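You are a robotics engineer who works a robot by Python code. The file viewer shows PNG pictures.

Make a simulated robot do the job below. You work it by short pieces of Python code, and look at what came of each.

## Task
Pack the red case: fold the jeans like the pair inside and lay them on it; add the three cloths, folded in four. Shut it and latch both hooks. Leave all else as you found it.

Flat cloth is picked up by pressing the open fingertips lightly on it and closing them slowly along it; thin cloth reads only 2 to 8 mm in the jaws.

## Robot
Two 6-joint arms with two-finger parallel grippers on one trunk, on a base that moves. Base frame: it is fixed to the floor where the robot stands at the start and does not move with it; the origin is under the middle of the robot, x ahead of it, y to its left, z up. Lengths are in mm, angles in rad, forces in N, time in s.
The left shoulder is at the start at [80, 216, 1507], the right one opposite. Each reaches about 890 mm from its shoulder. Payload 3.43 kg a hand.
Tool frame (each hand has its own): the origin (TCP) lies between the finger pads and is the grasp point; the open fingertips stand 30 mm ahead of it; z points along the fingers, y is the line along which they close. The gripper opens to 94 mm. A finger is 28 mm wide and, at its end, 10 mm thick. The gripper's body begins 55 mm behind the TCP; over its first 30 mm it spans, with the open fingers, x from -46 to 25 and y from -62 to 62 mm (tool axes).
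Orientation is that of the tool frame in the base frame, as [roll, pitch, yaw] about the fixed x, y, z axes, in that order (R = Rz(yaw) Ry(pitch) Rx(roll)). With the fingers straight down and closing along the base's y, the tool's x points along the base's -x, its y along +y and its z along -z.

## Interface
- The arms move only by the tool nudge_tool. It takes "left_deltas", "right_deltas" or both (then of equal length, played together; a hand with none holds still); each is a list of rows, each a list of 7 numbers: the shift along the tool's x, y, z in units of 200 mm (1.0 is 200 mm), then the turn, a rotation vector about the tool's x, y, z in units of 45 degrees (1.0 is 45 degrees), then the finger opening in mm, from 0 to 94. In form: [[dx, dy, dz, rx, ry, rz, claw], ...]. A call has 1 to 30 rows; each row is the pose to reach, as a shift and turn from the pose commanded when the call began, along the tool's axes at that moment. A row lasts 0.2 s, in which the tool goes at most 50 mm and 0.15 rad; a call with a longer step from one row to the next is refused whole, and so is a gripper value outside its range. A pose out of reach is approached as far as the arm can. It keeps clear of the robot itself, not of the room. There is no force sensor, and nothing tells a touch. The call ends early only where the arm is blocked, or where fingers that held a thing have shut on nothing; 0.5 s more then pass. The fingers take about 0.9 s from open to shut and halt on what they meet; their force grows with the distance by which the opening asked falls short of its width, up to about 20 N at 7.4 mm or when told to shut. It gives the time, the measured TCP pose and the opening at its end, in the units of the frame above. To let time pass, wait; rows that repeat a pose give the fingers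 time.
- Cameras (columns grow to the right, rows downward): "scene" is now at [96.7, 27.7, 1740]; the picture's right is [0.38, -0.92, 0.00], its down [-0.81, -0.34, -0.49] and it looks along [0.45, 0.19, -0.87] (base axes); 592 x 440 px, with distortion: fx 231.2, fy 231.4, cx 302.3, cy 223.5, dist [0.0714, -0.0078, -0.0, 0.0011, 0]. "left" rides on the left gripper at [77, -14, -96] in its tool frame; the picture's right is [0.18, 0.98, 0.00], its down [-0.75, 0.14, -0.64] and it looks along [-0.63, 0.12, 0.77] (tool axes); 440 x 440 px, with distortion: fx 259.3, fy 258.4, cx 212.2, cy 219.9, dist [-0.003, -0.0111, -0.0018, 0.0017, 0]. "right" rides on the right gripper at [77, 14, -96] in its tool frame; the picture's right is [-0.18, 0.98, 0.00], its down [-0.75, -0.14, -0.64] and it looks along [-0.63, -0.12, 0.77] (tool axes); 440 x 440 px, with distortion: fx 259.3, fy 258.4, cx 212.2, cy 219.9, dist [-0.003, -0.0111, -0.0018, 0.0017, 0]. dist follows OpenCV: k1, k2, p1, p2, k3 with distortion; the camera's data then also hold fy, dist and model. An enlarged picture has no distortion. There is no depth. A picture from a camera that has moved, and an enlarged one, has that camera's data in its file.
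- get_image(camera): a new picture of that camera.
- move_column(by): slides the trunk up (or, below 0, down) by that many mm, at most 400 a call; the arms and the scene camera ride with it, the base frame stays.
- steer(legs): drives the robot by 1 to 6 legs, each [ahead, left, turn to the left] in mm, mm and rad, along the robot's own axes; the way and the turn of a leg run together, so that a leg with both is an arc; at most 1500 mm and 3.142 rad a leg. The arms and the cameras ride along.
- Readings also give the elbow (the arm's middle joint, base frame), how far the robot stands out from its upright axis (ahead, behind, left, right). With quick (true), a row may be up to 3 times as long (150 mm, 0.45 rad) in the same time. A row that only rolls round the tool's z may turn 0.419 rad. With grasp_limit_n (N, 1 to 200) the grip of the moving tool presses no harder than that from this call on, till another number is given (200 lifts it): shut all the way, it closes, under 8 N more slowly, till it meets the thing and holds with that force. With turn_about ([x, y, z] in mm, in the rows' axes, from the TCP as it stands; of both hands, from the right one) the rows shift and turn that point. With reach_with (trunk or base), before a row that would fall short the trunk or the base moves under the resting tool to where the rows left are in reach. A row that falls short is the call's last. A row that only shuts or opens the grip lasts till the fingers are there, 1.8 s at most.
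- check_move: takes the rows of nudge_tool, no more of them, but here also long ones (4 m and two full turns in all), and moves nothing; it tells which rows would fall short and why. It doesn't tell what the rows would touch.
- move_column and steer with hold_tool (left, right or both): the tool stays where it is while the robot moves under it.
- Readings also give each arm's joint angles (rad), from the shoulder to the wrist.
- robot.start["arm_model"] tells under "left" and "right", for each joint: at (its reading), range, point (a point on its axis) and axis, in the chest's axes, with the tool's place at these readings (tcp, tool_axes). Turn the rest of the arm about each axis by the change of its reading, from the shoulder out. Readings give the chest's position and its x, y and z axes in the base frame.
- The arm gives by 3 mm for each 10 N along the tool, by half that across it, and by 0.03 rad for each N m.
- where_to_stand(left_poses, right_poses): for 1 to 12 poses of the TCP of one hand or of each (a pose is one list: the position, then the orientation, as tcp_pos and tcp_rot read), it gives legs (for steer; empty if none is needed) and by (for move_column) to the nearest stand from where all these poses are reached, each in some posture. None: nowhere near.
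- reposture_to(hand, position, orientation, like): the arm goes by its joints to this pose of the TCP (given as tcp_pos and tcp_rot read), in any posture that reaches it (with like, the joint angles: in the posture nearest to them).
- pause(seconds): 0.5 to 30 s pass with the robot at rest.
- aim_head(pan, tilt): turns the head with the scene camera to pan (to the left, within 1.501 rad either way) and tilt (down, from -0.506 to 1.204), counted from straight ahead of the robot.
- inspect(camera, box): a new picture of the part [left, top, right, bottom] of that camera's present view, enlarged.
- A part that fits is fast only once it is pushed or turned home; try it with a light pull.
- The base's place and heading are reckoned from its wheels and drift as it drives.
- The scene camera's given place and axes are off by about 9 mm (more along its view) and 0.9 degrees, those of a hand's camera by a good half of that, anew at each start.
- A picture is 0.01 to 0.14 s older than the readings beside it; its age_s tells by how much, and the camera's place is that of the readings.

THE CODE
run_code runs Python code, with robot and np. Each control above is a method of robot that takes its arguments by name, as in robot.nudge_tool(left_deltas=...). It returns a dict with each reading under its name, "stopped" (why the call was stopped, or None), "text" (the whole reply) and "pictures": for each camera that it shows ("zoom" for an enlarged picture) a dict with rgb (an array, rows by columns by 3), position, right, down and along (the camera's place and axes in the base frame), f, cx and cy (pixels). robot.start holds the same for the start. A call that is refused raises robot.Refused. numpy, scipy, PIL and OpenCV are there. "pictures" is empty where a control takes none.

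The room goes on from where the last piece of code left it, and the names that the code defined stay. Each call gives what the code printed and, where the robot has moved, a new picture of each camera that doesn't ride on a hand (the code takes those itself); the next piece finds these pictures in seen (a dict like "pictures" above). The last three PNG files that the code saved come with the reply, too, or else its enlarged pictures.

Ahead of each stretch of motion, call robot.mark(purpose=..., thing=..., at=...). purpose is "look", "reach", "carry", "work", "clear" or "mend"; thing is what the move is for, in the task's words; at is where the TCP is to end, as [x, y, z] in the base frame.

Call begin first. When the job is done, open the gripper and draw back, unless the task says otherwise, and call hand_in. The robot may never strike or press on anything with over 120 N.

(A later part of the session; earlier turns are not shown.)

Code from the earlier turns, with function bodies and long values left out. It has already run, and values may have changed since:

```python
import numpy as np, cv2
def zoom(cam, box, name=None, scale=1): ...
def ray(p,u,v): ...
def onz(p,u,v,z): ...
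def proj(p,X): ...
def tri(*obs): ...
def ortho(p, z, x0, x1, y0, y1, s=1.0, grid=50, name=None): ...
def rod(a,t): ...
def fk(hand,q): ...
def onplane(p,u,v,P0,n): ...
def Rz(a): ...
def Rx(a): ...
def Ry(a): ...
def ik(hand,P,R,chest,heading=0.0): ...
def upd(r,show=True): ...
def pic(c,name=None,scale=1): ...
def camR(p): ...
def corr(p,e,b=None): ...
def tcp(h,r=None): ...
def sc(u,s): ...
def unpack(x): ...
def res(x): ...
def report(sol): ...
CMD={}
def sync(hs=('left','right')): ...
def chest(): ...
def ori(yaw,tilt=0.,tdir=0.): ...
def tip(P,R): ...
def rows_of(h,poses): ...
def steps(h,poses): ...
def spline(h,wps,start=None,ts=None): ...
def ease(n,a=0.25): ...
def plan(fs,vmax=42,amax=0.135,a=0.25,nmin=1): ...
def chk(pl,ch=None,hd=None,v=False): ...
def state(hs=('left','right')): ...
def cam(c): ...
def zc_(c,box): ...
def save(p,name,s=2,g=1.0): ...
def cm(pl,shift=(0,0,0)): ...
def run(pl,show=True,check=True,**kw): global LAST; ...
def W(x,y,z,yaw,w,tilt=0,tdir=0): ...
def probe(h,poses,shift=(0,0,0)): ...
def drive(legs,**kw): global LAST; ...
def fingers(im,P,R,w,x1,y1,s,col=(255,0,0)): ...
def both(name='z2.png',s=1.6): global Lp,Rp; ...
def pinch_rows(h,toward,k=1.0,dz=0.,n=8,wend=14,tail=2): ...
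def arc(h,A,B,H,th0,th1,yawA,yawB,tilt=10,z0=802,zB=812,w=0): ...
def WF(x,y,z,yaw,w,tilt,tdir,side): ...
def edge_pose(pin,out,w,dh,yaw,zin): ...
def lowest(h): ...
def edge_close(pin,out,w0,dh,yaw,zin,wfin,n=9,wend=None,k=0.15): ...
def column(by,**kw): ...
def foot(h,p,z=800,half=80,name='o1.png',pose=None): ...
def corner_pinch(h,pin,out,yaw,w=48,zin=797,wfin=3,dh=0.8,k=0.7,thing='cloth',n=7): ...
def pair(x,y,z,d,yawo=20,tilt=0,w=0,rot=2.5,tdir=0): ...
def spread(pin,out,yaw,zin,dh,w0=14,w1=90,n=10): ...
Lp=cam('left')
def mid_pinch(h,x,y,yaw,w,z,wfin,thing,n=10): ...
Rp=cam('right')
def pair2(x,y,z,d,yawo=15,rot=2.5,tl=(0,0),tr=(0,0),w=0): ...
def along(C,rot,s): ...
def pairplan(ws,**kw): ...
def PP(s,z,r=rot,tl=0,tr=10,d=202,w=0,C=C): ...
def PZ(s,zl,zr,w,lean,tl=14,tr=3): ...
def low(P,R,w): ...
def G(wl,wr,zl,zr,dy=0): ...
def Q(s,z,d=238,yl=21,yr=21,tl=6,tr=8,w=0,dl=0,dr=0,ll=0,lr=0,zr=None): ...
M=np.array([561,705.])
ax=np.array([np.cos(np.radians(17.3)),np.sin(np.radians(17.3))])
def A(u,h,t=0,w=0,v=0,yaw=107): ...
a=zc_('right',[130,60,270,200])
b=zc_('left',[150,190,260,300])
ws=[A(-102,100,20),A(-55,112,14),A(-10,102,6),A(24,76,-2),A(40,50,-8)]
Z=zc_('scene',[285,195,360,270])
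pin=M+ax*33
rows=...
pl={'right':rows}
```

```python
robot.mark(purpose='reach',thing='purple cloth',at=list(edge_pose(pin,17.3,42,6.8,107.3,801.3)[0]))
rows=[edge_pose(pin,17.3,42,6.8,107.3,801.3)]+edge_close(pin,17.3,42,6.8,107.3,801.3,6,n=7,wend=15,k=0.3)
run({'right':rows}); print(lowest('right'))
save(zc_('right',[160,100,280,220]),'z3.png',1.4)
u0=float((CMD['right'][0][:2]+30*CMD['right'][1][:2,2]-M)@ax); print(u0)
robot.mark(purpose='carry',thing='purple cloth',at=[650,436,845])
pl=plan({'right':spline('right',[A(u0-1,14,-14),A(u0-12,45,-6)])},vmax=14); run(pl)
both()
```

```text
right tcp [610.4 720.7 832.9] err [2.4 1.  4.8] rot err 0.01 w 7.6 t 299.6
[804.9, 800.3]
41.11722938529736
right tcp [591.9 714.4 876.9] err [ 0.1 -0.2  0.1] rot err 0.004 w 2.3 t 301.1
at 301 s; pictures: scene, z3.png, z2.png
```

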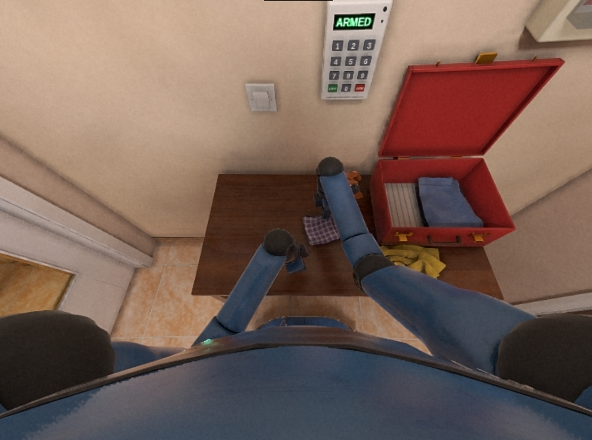

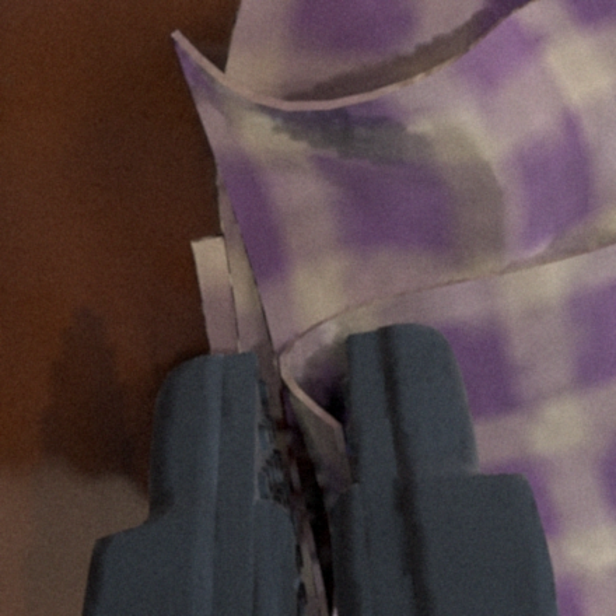

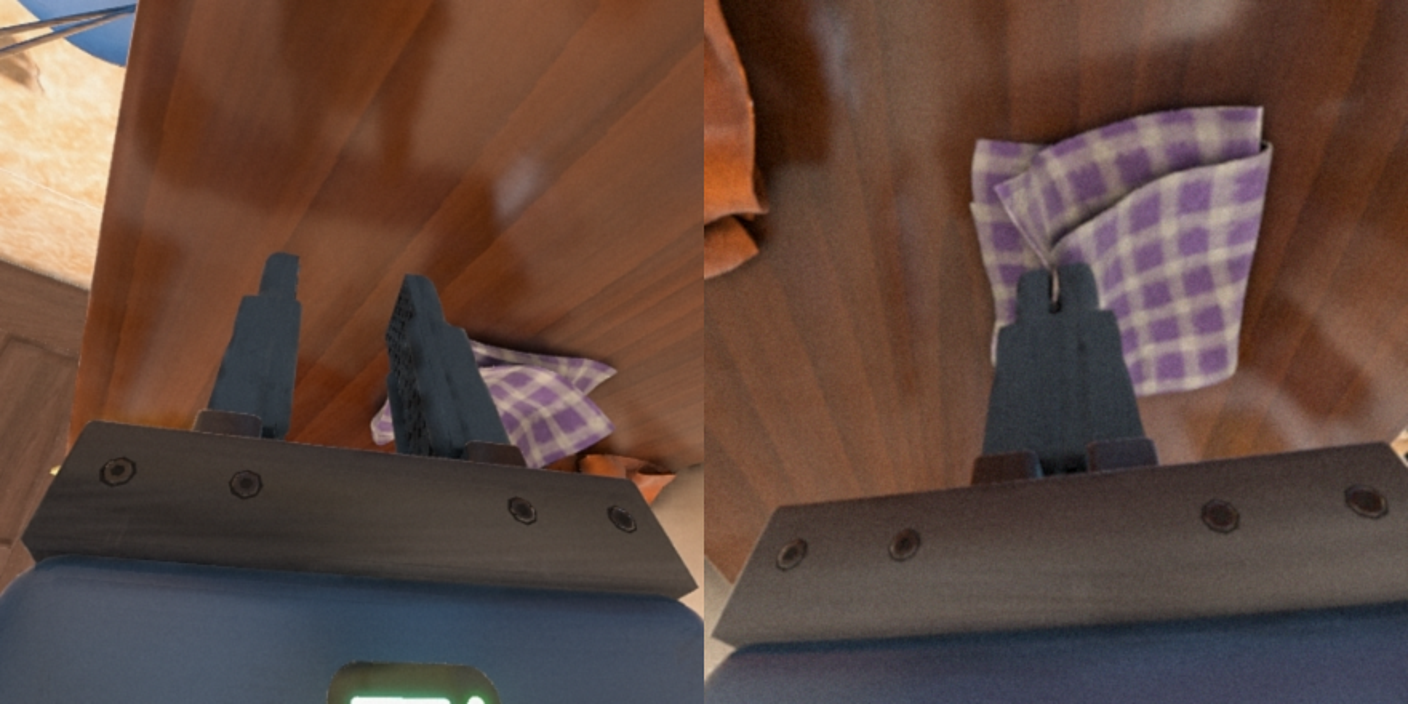

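```python
robot.mark(purpose='mend',thing='purple cloth',at=list(A(-47,30,5,v=18)[0]))
rows=[A(36,34,-10),A(42,20,-14),A(44,12,-16),A(47,13,-16,w=14),A(54,15,-14,w=28),A(61,18,-11,w=32),A(63,32,-7,w=34)]
f=spline('right',[A(30,48,-2,w=36,v=6),A(-25,44,3,w=38,v=15),A(-47,34,5,w=38,v=18)],start=rows[-1])
rows+=[f(s) for s in (0.12,0.3,0.5,0.7,0.86,0.96,1)]
pl={'right':rows}; chk(pl,v=True); print(steps('right',rows))
run(pl)
pin=M+ax*(-28)+np.array([-ax[1],ax[0]])*18
a=foot('right',zc_('right',[90,60,330,300]),806,90,'o1.png',pose=edge_pose(pin,197.3,38,4,107.3,802)[:2])
both()
```

```text
right n 14 min margin 0.21 at 0 max dq 0.21 min elbow z 1032 q end [-0.34, 0.06, 0.0, 1.74, -0.01, -1.72, -1.49]
[0.21, 0.26, 0.3, 0.3, 0.32, 0.33, 0.3, 0.26, 0.23, 0.22, 0.23, 0.25, 0.28, 0.29]
(np.float64(25.119651144897222), 0.0698131700797732)
right tcp [508.6 707.4 866.2] err [ 0.3 -0.   0.3] rot err 0.005 w 38.0 t 304.1
at 304 s; pictures: scene, o1.png, z2.png
```

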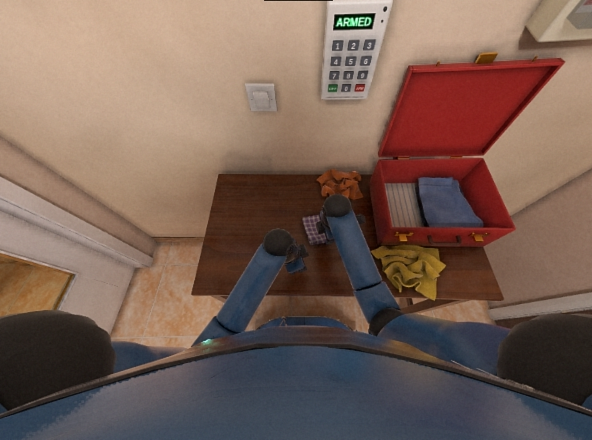

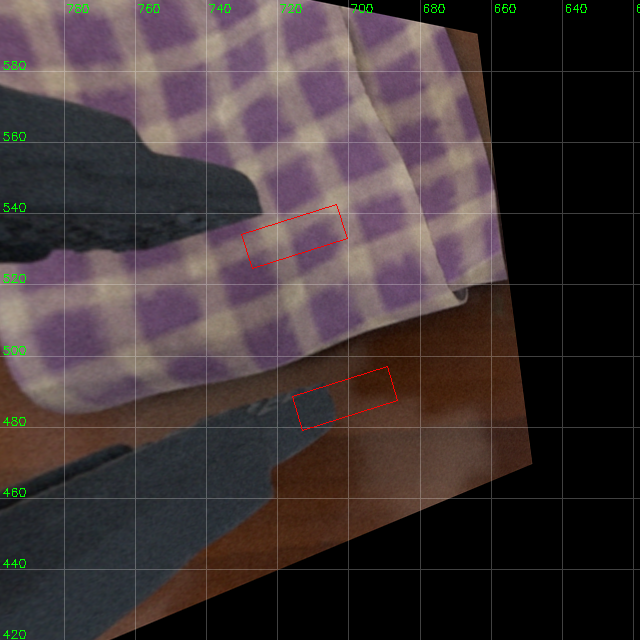

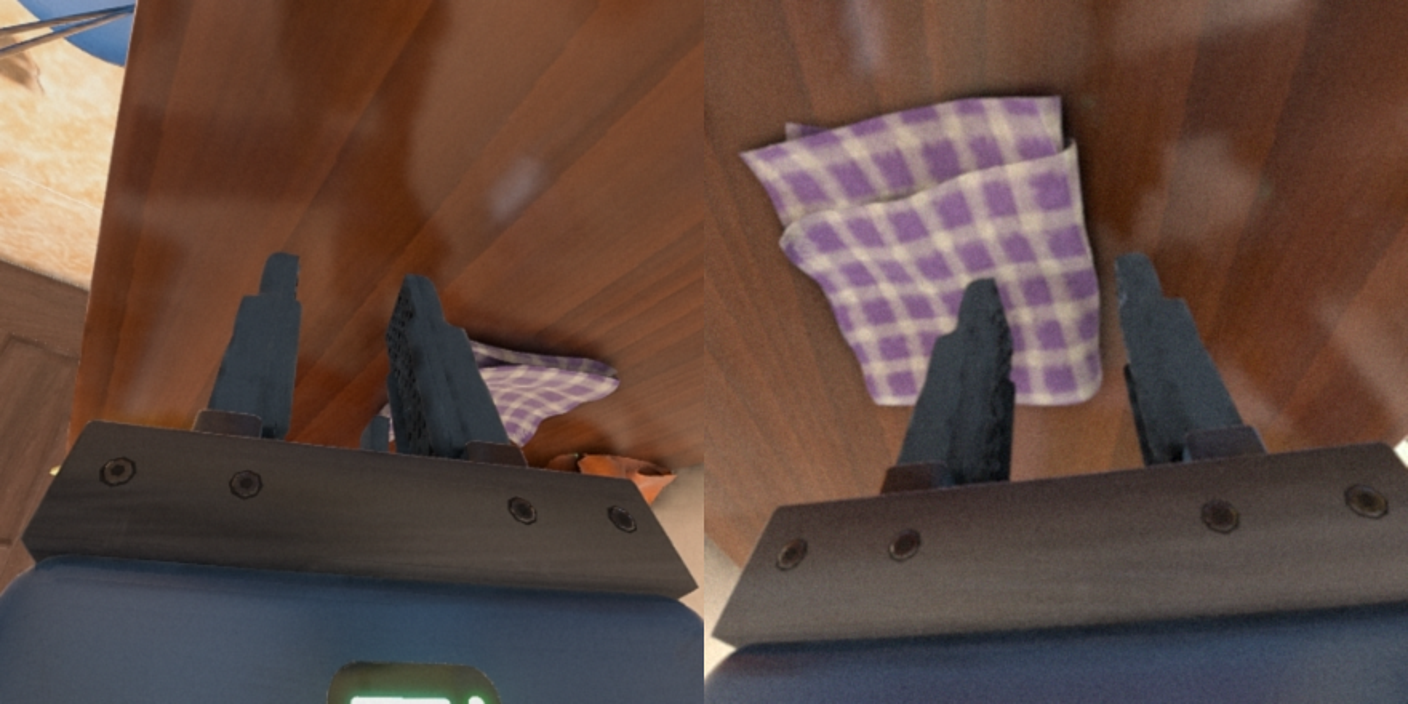

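```python
robot.mark(purpose='reach',thing='purple cloth',at=list(edge_pose(pin,197.3,38,5,107.3,802)[0]))
a=plan({'right':spline('right',[edge_pose(pin,197.3,38,5,107.3,816),edge_pose(pin,197.3,38,5,107.3,801.7)])},vmax=14)
a['right']+=edge_close(pin,197.3,38,5,107.3,801.7,8,n=6,wend=18,k=0.4)
run(a); print(lowest('right'))
u0=float((CMD['right'][0][:2]+30*CMD['right'][1][:2,2]-M)@ax); print(u0)
robot.mark(purpose='carry',thing='purple cloth',at=[650,436,845])
pl=plan({'right':spline('right',[A(u0+1,14,12,v=18),A(u0+14,50,16,v=18),A(u0+50,92,18,v=16),A(u0+75,135,18,v=10,yaw=102)])},vmax=20); chk(pl); run(pl)
both(); save(zc_('scene',[290,170,360,240]),'z.png',1.4)
```

```text
right tcp [514.2 710.3 831.9] err [-0.2  1.   2.3] rot err 0.008 w 3.8 t 306.9
[800.2, 802.8]
-37.85534255897168
right n 10 min margin 0.26 at 9 max dq 0.05 min elbow z 1029 q end [-0.32, 0.21, 0.0, 1.85, -0.02, -1.74, -1.43]
right tcp [584.4 722.8 965.3] err [-0.2 -0.  -0.2] rot err 0.004 w 3.4 t 309.2
at 310 s; pictures: scene, z2.png, z.png
```

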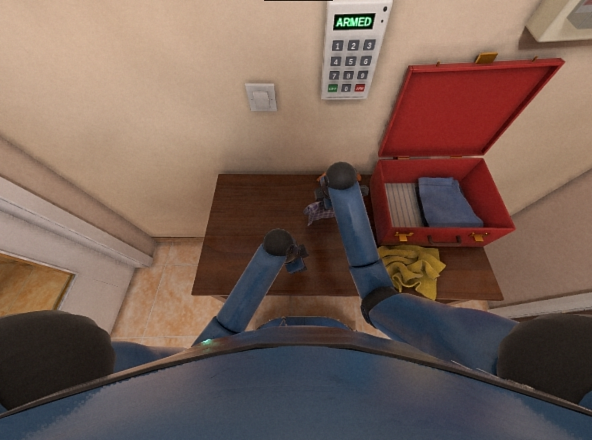

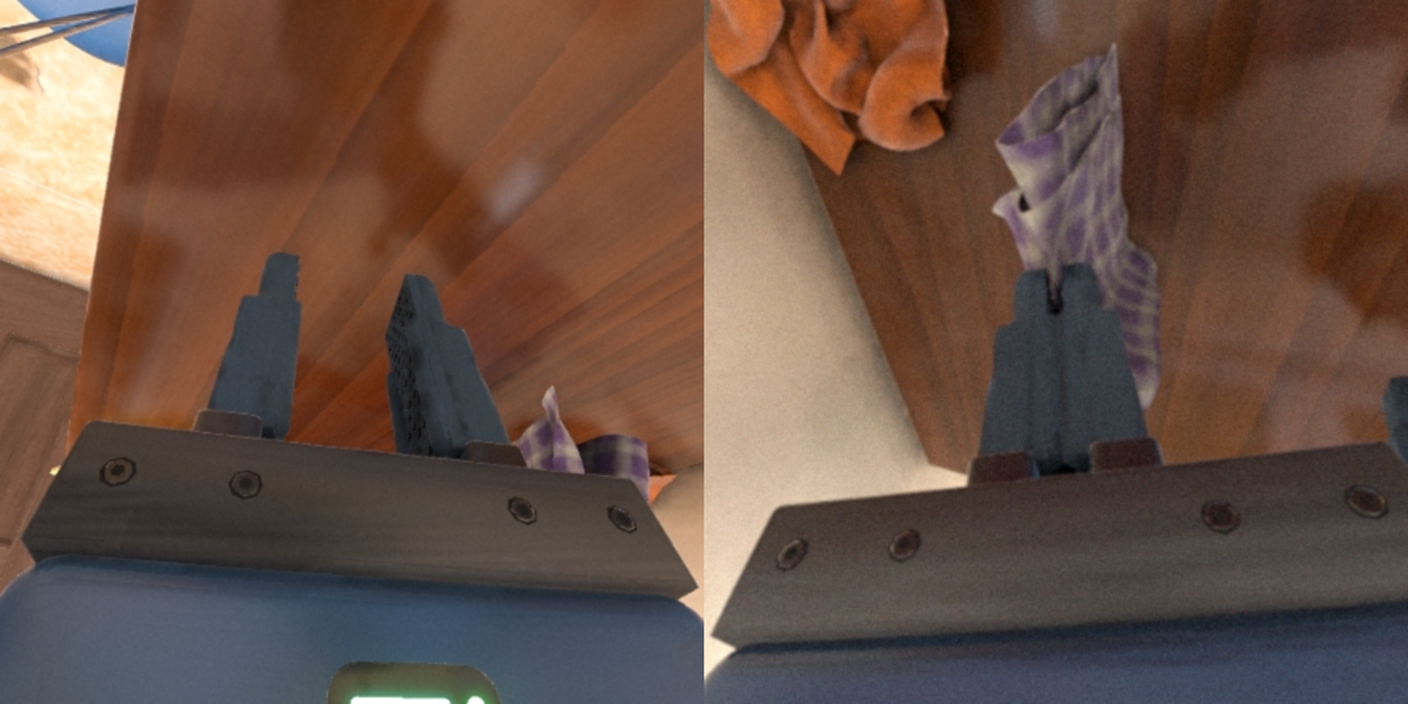

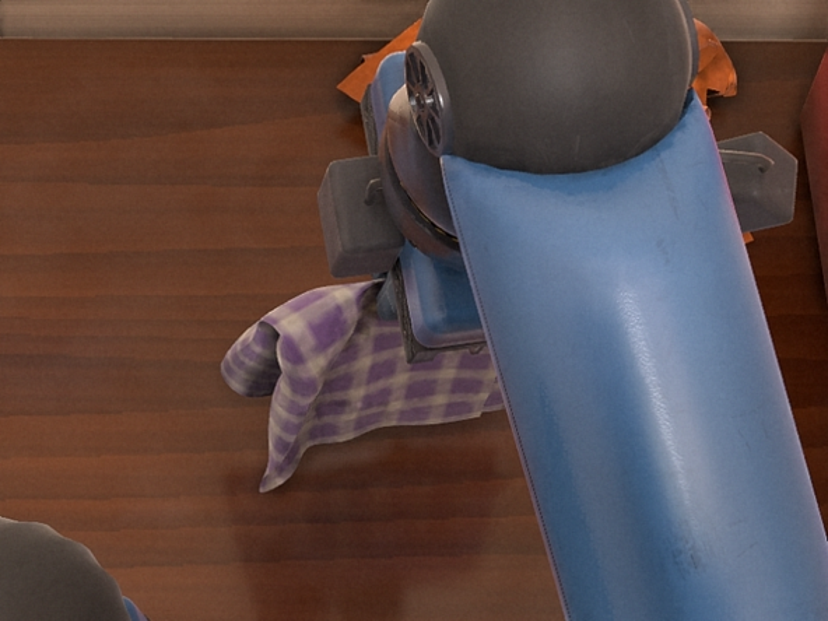

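```python
a=zc_('right',[130,10,330,270]); save(a,'z3.png',1.8)
Z=zc_('scene',[360,150,470,260]); 
o1=ortho(Z,939,460,840,300,560,2,20); o2=ortho(Z,803,460,840,300,560,2,20); o3=ortho(Z,868,460,840,300,560,2,20); save(np.hstack([o1,o2,o3]),'o.png',1)
```

```text
at 310 s; pictures: z3.png, o.png
```

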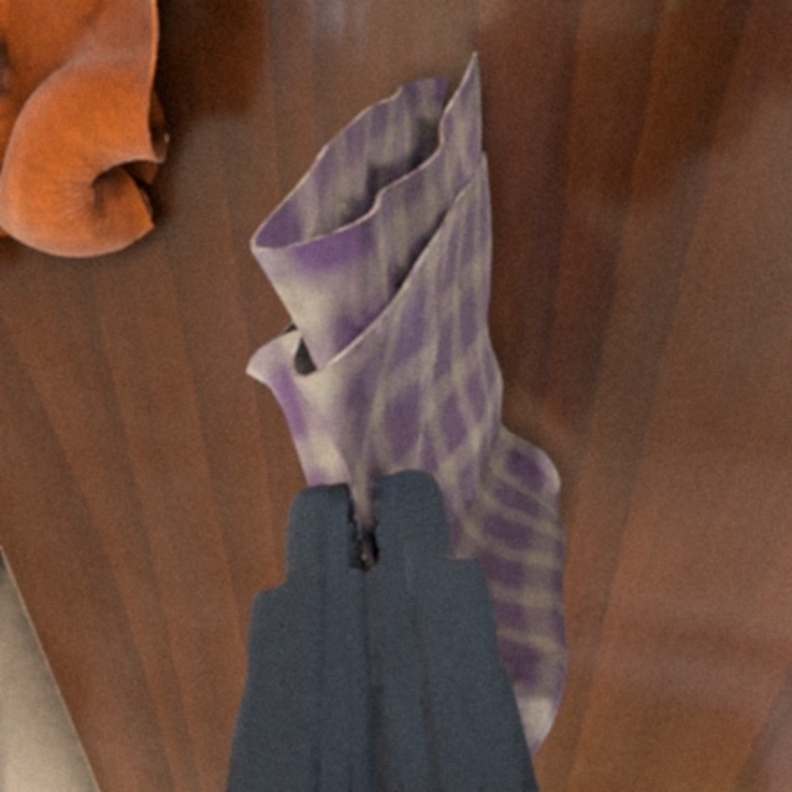

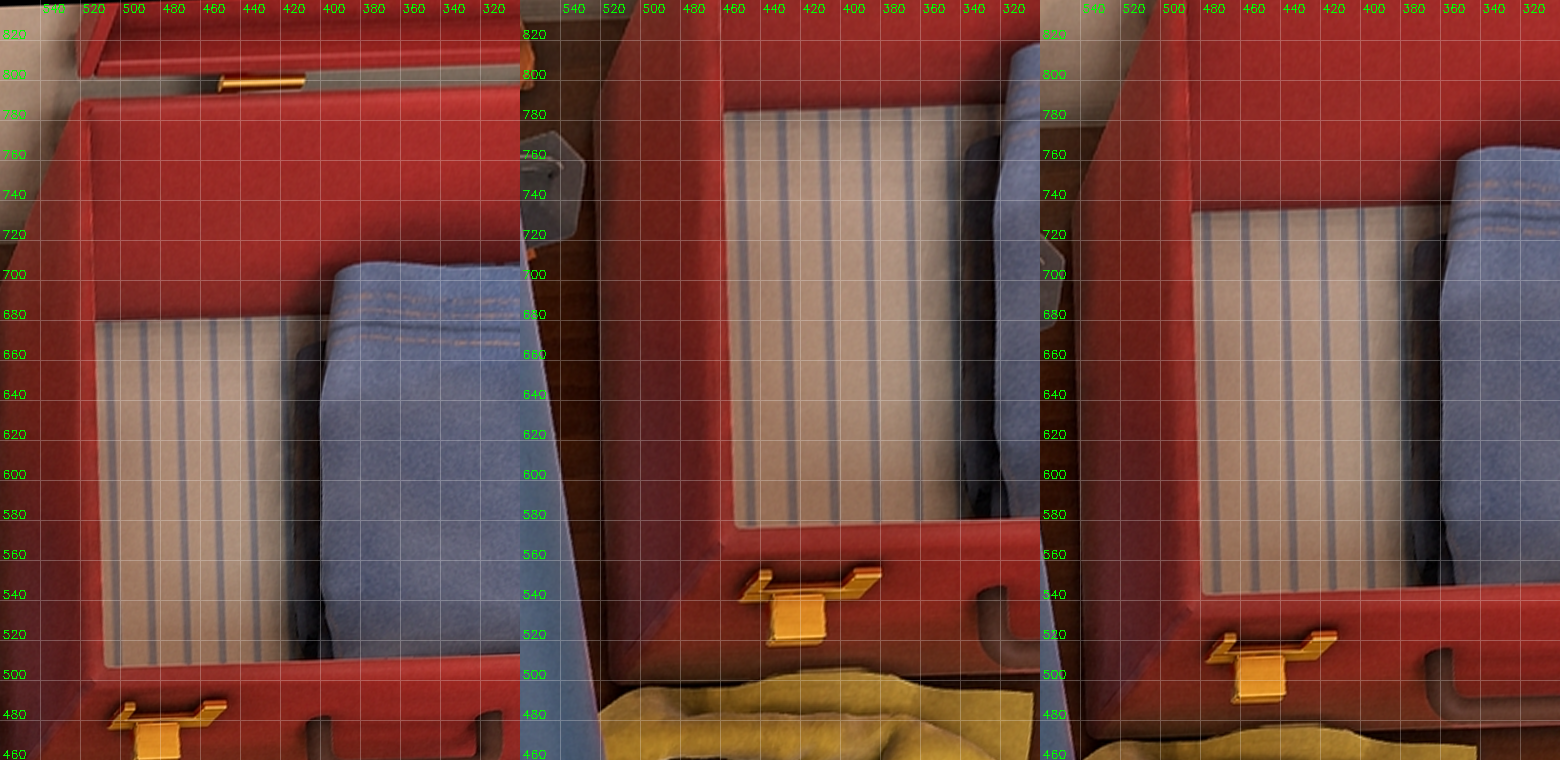

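```python
Zs=zc_('scene',[290,170,360,240]); a=zc_('right',[130,10,330,270]); T=tcp('right'); tipc=T[0]+30*T[1][:,2]; print('tips',tipc)
print('near corner',tri((Lp,552/1.6,387/1.6),(Zs,263/1.4,491/1.4)))
print('far tube',tri((Lp,615/1.6,437/1.6),(Zs,232/1.4,392/1.4)))
print('near right corner outer',tri((a,484/1.8,153/1.8),(Zs,480/1.4,417/1.4)))
for nm,(u,v) in dict(inner_tip=(475,52),far_inner=(440,80),spine_inner=(253,243),spine_outer=(247,372),nearbulge=(557,480)).items():
    print(nm,[np.round(onz(a,u/1.8,v/1.8,z)-tipc).tolist() for z in (830,860,920)])
Lq=zc_('left',[310,215,430,320]); save(Lq,'z.png',1.6)
```

```text
tips [593.3 725.6 936.8]
near corner (array([563.4, 778.9, 817.9]), [0.5, 0.5])
far tube (array([594.1, 791.8, 847.1]), [1.7, 1.7])
near right corner outer (array([596. , 687.5, 833.8]), [2.2, 2.2])
inner_tip [[9.0, -55.0, -107.0], [4.0, -59.0, -77.0], [-6.0, -68.0, -17.0]]
far_inner [[17.0, -49.0, -107.0], [11.0, -54.0, -77.0], [-2.0, -65.0, -17.0]]
spine_inner [[67.0, -8.0, -107.0], [54.0, -19.0, -77.0], [28.0, -41.0, -17.0]]
spine_outer [[72.0, 31.0, -107.0], [58.0, 15.0, -77.0], [31.0, -18.0, -17.0]]
nearbulge [[-30.0, 50.0, -107.0], [-30.0, 31.0, -77.0], [-29.0, -6.0, -17.0]]
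at 310 s; pictures: z.png
```

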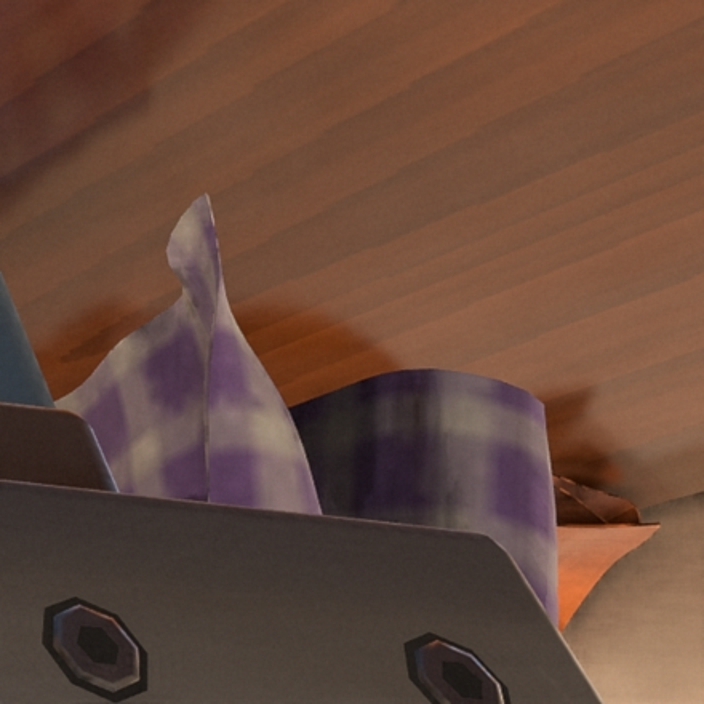

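```python
def K(x,z,t,w=0,y=None,yaw=92): return W(x,(437+(x-650)*0.025) if y is None else y,z,yaw,w,abs(t),2 if t>=0 else 182)
over=[W(585,690,1030,99,0,24,12),W(572,590,1082,95,0,30,5),K(565,1075,30,y=470),K(565,1030,26)]
lay=[K(562,960,22),K(575,922,20),K(620,900,16),K(670,870,14),K(715,835,14),K(738,816,16)]
c0,h0=chest()
for dz in (0,40,60):
    print(dz,[ (round(float(max(s[1] for s in ik('right',P,R,c0+[0,0,dz],h0))),2) if ik('right',P,R,c0+[0,0,dz],h0) else None) for P,R,w in over+lay])
for P,R,w in lay: 
    s=ik('right',P,R,c0+[0,0,40],h0); print(np.round(s[0][2]),np.round(s[0][0],2))
```

```text
0 [0.07, -0.02, -0.0, 0.07, 0.21, 0.3, 0.34, 0.47, 0.66, 0.82]
40 [0.19, 0.12, 0.13, 0.2, 0.34, 0.43, 0.46, 0.59, 0.81, 0.56]
60 [0.26, 0.19, 0.2, 0.26, 0.4, 0.49, 0.52, 0.65, 0.72, 0.26]
[ 193.  542. 1072.] [ 0.4  0.1  0.   2.   0.1 -1.7 -1.9]
[ 202.  540. 1073.] [ 0.4  0.1  0.   1.8  0.1 -1.6 -1.9]
[ 252.  528. 1086.] [ 0.3  0.2  0.   1.6  0.1 -1.6 -1.9]
[ 305.  519. 1109.] [ 0.3  0.4  0.   1.3  0.1 -1.4 -1.9]
[ 358.  510. 1144.] [ 0.3  0.6  0.   0.9  0.1 -1.2 -1.9]
[ 389.  504. 1171.] [ 0.3  0.7  0.   0.6  0.1 -1.  -1.9]
at 310 s; pictures: none, as the robot has not moved
```

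```python
def K(x,z,t,w=0,y=None,yaw=92): return W(x,(431+(x-650)*0.025) if y is None else y,z,yaw,w,abs(t),2 if t>=0 else 182)
robot.mark(purpose='carry',thing='purple cloth',at=list(K(738,816,16)[0]))
column(45); sync(['left','right'])
ws=[W(585,680,1045,99,0,25,12),W(574,580,1084,95,0,31,5),K(566,1080,31,y=470),K(566,1062,29)]
pl=plan({'right':spline('right',ws)},vmax=34); chk(pl); run(pl)
both()
Z=zc_('scene',[350,130,470,260]); save(Z,'z.png',1.5)
o1=ortho(Rp,939,460,840,300,560,2,20); o2=ortho(Rp,803,460,840,300,560,2,20); o3=ortho(Rp,868,460,840,300,560,2,20); save(np.hstack([o1,o2,o3]),'o.png',1)
```

```text
t 311.1 stopped: None
  left [397.2, 806.5, 922.9] [3.135, 0.241, 1.955] w 35.3 q [-0.55, -0.175, 0.0, 2.016, 0.145, -1.646, -0.648]
  right [584.6, 723.0, 1009.4] [-2.826, 0.028, -1.356] w 3.4 q [-0.318, 0.204, 0.0, 1.854, -0.017, -1.74, -1.433]
  base [55.7, 781.0, 0.037] chest [53.5, 775.3, 1436.1]
right n 13 min margin 0.14 at 5 max dq 0.1 min elbow z 1078 q end [0.45, 0.12, 0.0, 2.19, 0.22, -1.84, -1.91]
right tcp [ 551.3  428.2 1088.8] err [-0.2 -0.2  0.6] rot err 0.005 w 3.4 t 314.3
at 315 s; pictures: scene, z2.png, z.png, o.png
```

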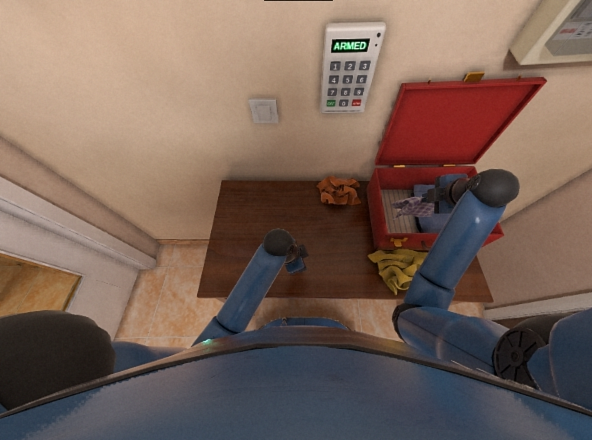

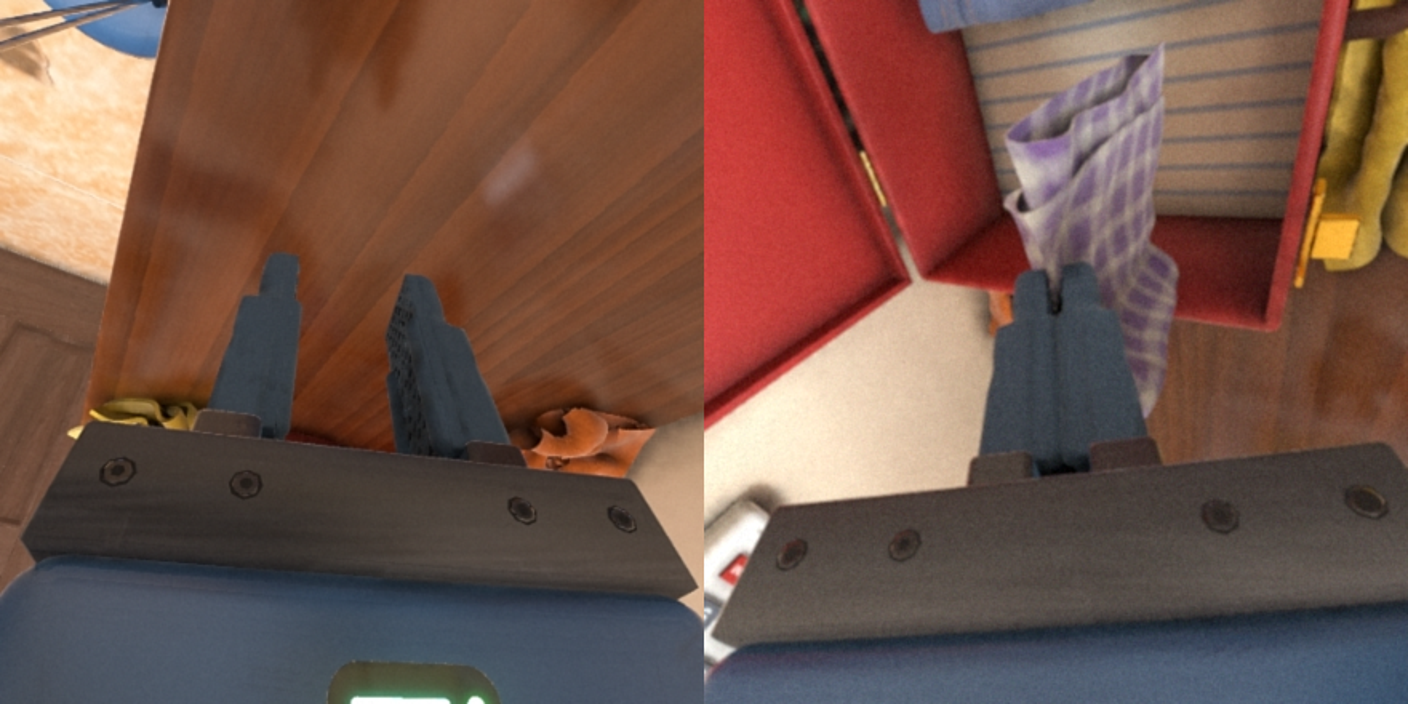

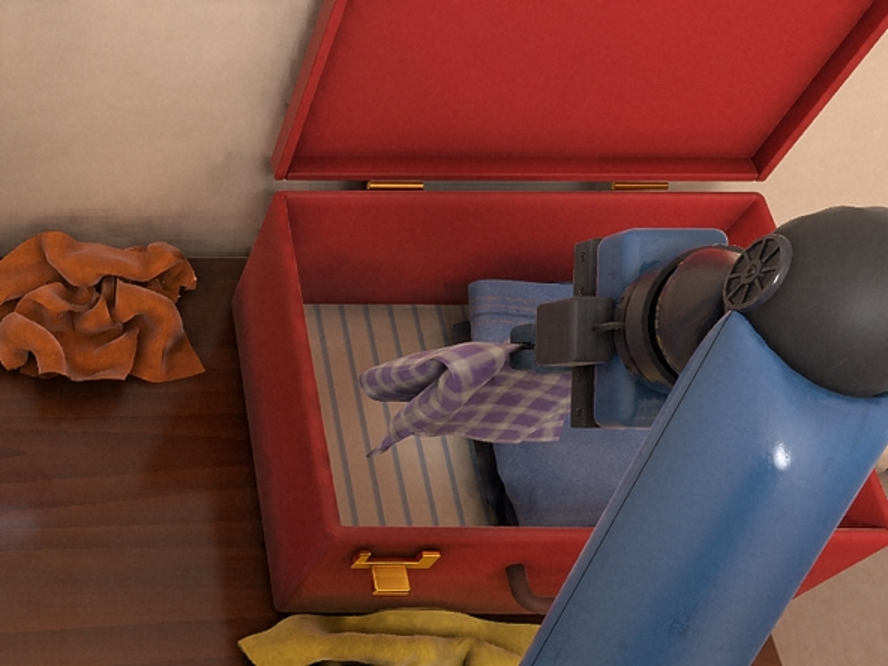

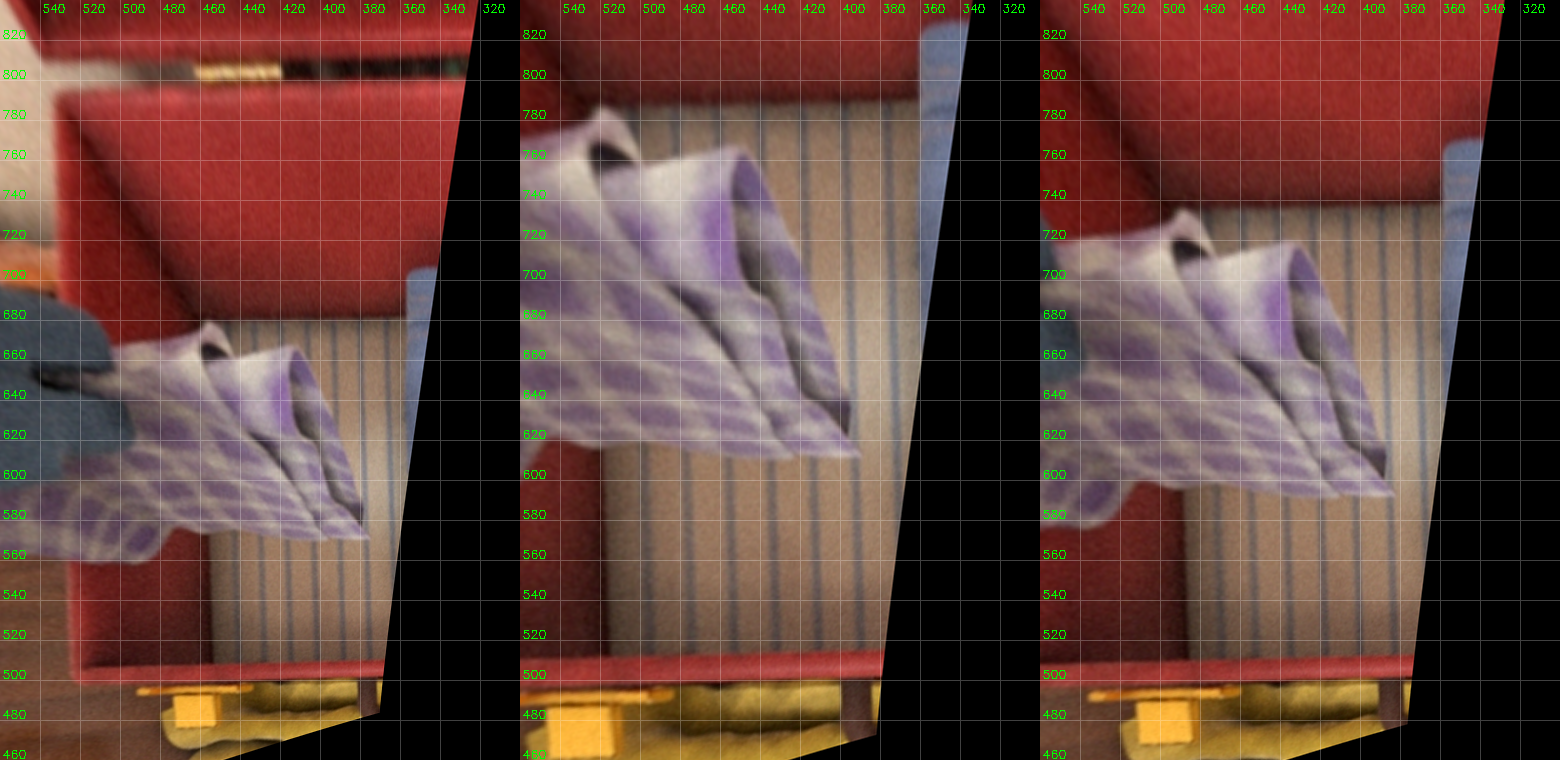

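```python
def K(x,z,t,w=0,y=None,yaw=92): return W(x,(435+(x-650)*0.025) if y is None else y,z,yaw,w,abs(t),2 if t>=0 else 182)
lay=[K(562,1000,24),K(564,948,19),K(582,921,16),K(626,898,12),K(675,870,10),K(714,840,12),K(737,820,15)]
pl=plan({'right':spline('right',lay)},vmax=24); chk(pl); run(pl)
Rp=cam('right'); Z=zc_('scene',[370,160,450,250]); save(Z,'z.png',1.5); save(Rp,'z3.png',1.8)
```

```text
right n 18 min margin 0.18 at 0 max dq 0.15 min elbow z 1077 q end [0.27, 0.7, 0.0, 0.55, 0.08, -1.0, -1.88]
right tcp [729.2 437.1 850.4] err [-0.   0.2  1.4] rot err 0.004 w 3.4 t 318.6
at 319 s; pictures: scene, z.png, z3.png
```

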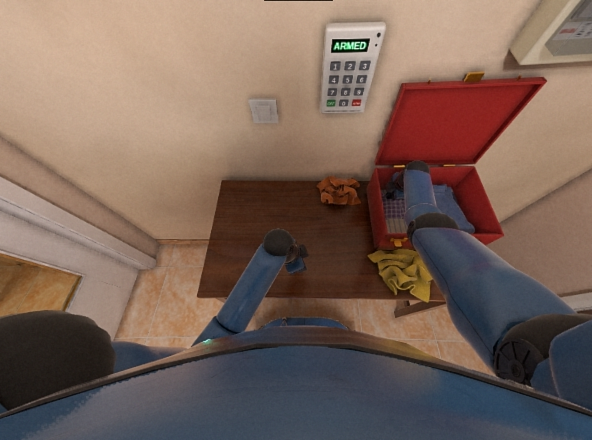

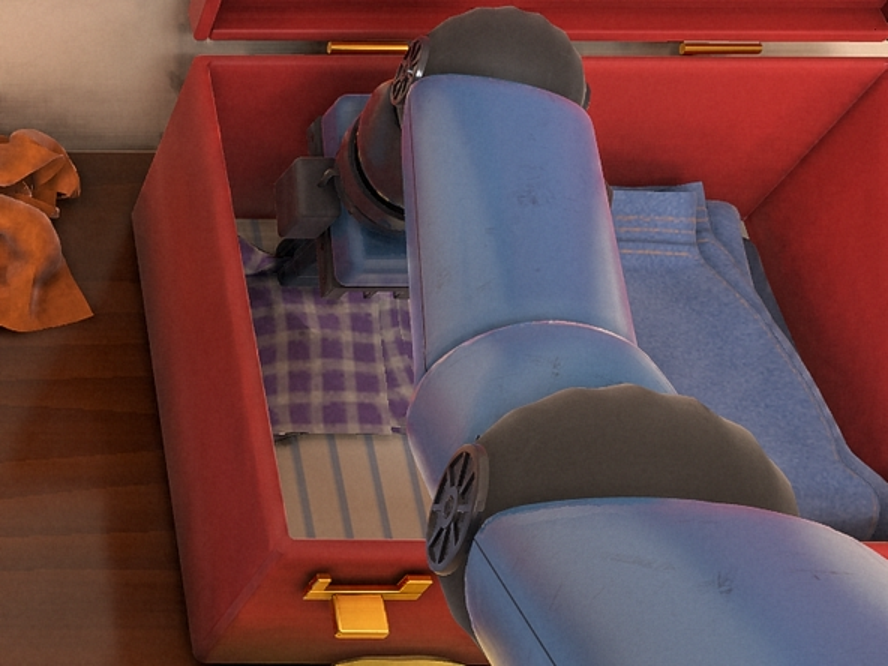

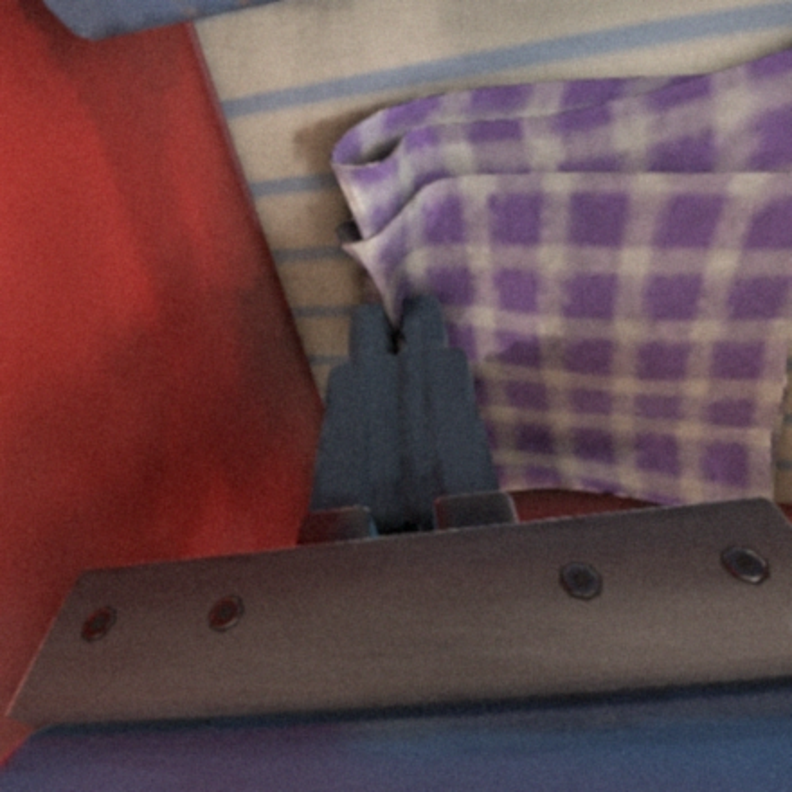

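```python
rows=[K(739,816,15),K(741,815,15,12),K(744,816,15,24),K(746,820,16,28),K(747,834,17,28)]
f=spline('right',[K(735,880,20,30),K(690,960,22,34),K(660,1005,24,36,y=470)],start=rows[-1])
rows+=[f(s) for s in (0.1,0.25,0.43,0.62,0.8,0.93,1)]
pl={'right':rows}; chk(pl); print(steps('right',rows))
robot.mark(purpose='clear',thing='purple cloth',at=list(rows[-1][0]))
run(pl)
Rp=cam('right'); Z=zc_('scene',[370,160,450,250]); save(Z,'z.png',1.5); save(Rp,'z3.png',1.8)
ortho(Rp,808,560,800,340,540,3,20,'o.png')
```

```text
right n 12 min margin 0.32 at 2 max dq 0.22 min elbow z 1099 q end [0.26, 0.29, 0.0, 1.78, 0.1, -1.66, -1.8]
(np.float64(39.0331138547076), 0.03120605685063755)
right tcp [ 647.4  469.1 1033. ] err [-0.4 -0.5  0.6] rot err 0.003 w 36.5 t 321.7
at 322 s; pictures: scene, z.png, z3.png, o.png
```

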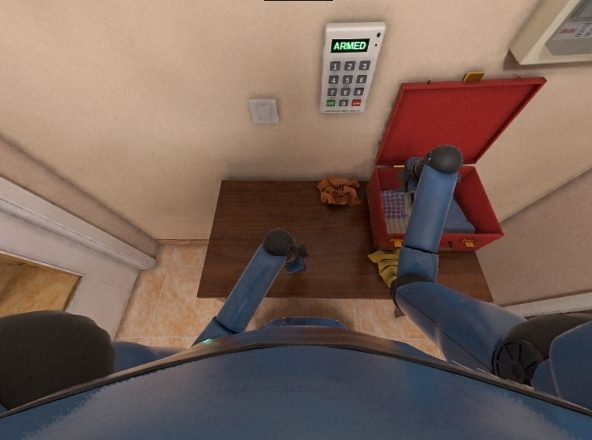

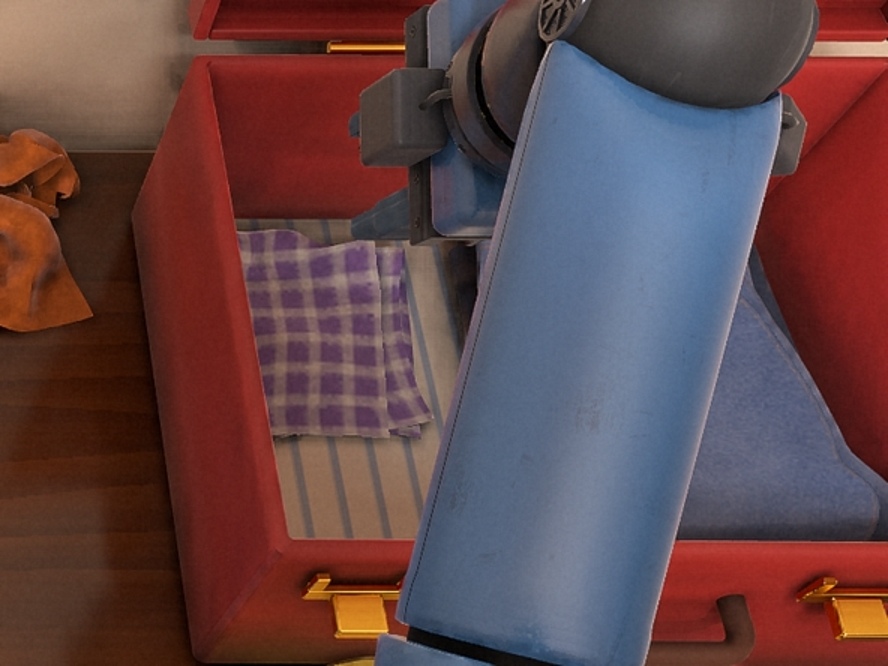

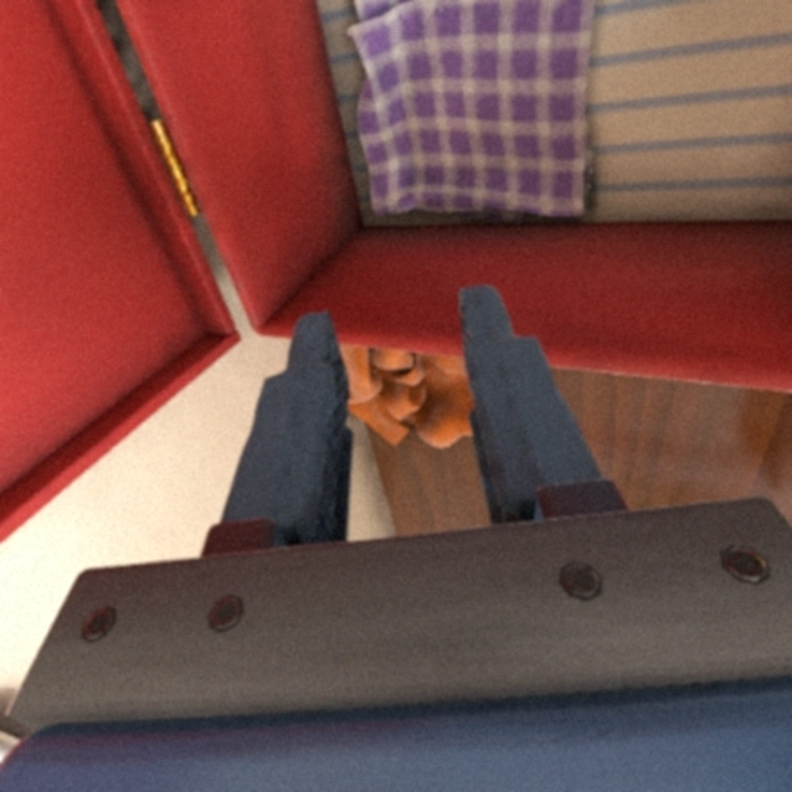

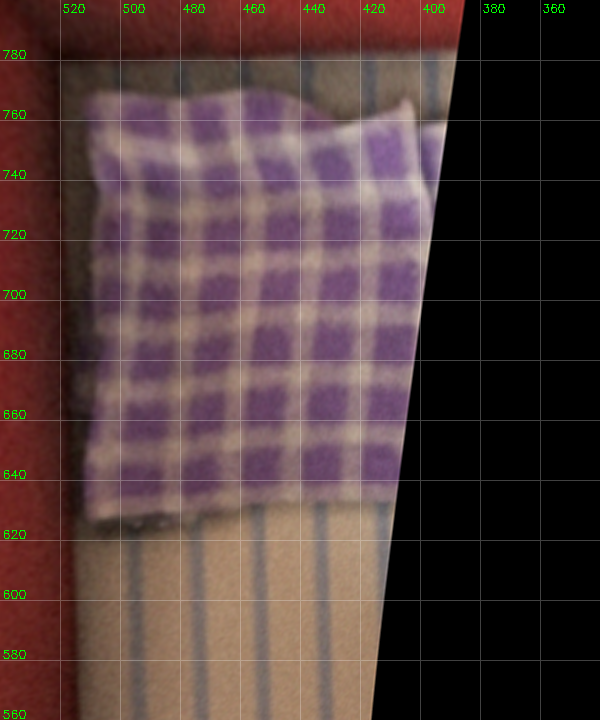

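```python
Z=zc_('scene',[383,186,413,224]); ortho(Z,808,590,800,340,520,4,20,'o.png')
Zo=zc_('scene',[312,170,366,212]); save(Zo,'z.png',2)
ortho(Zo,805,670,870,530,770,4,20,'o1.png')
```

```text
at 322 s; pictures: o.png, z.png, o1.png
```

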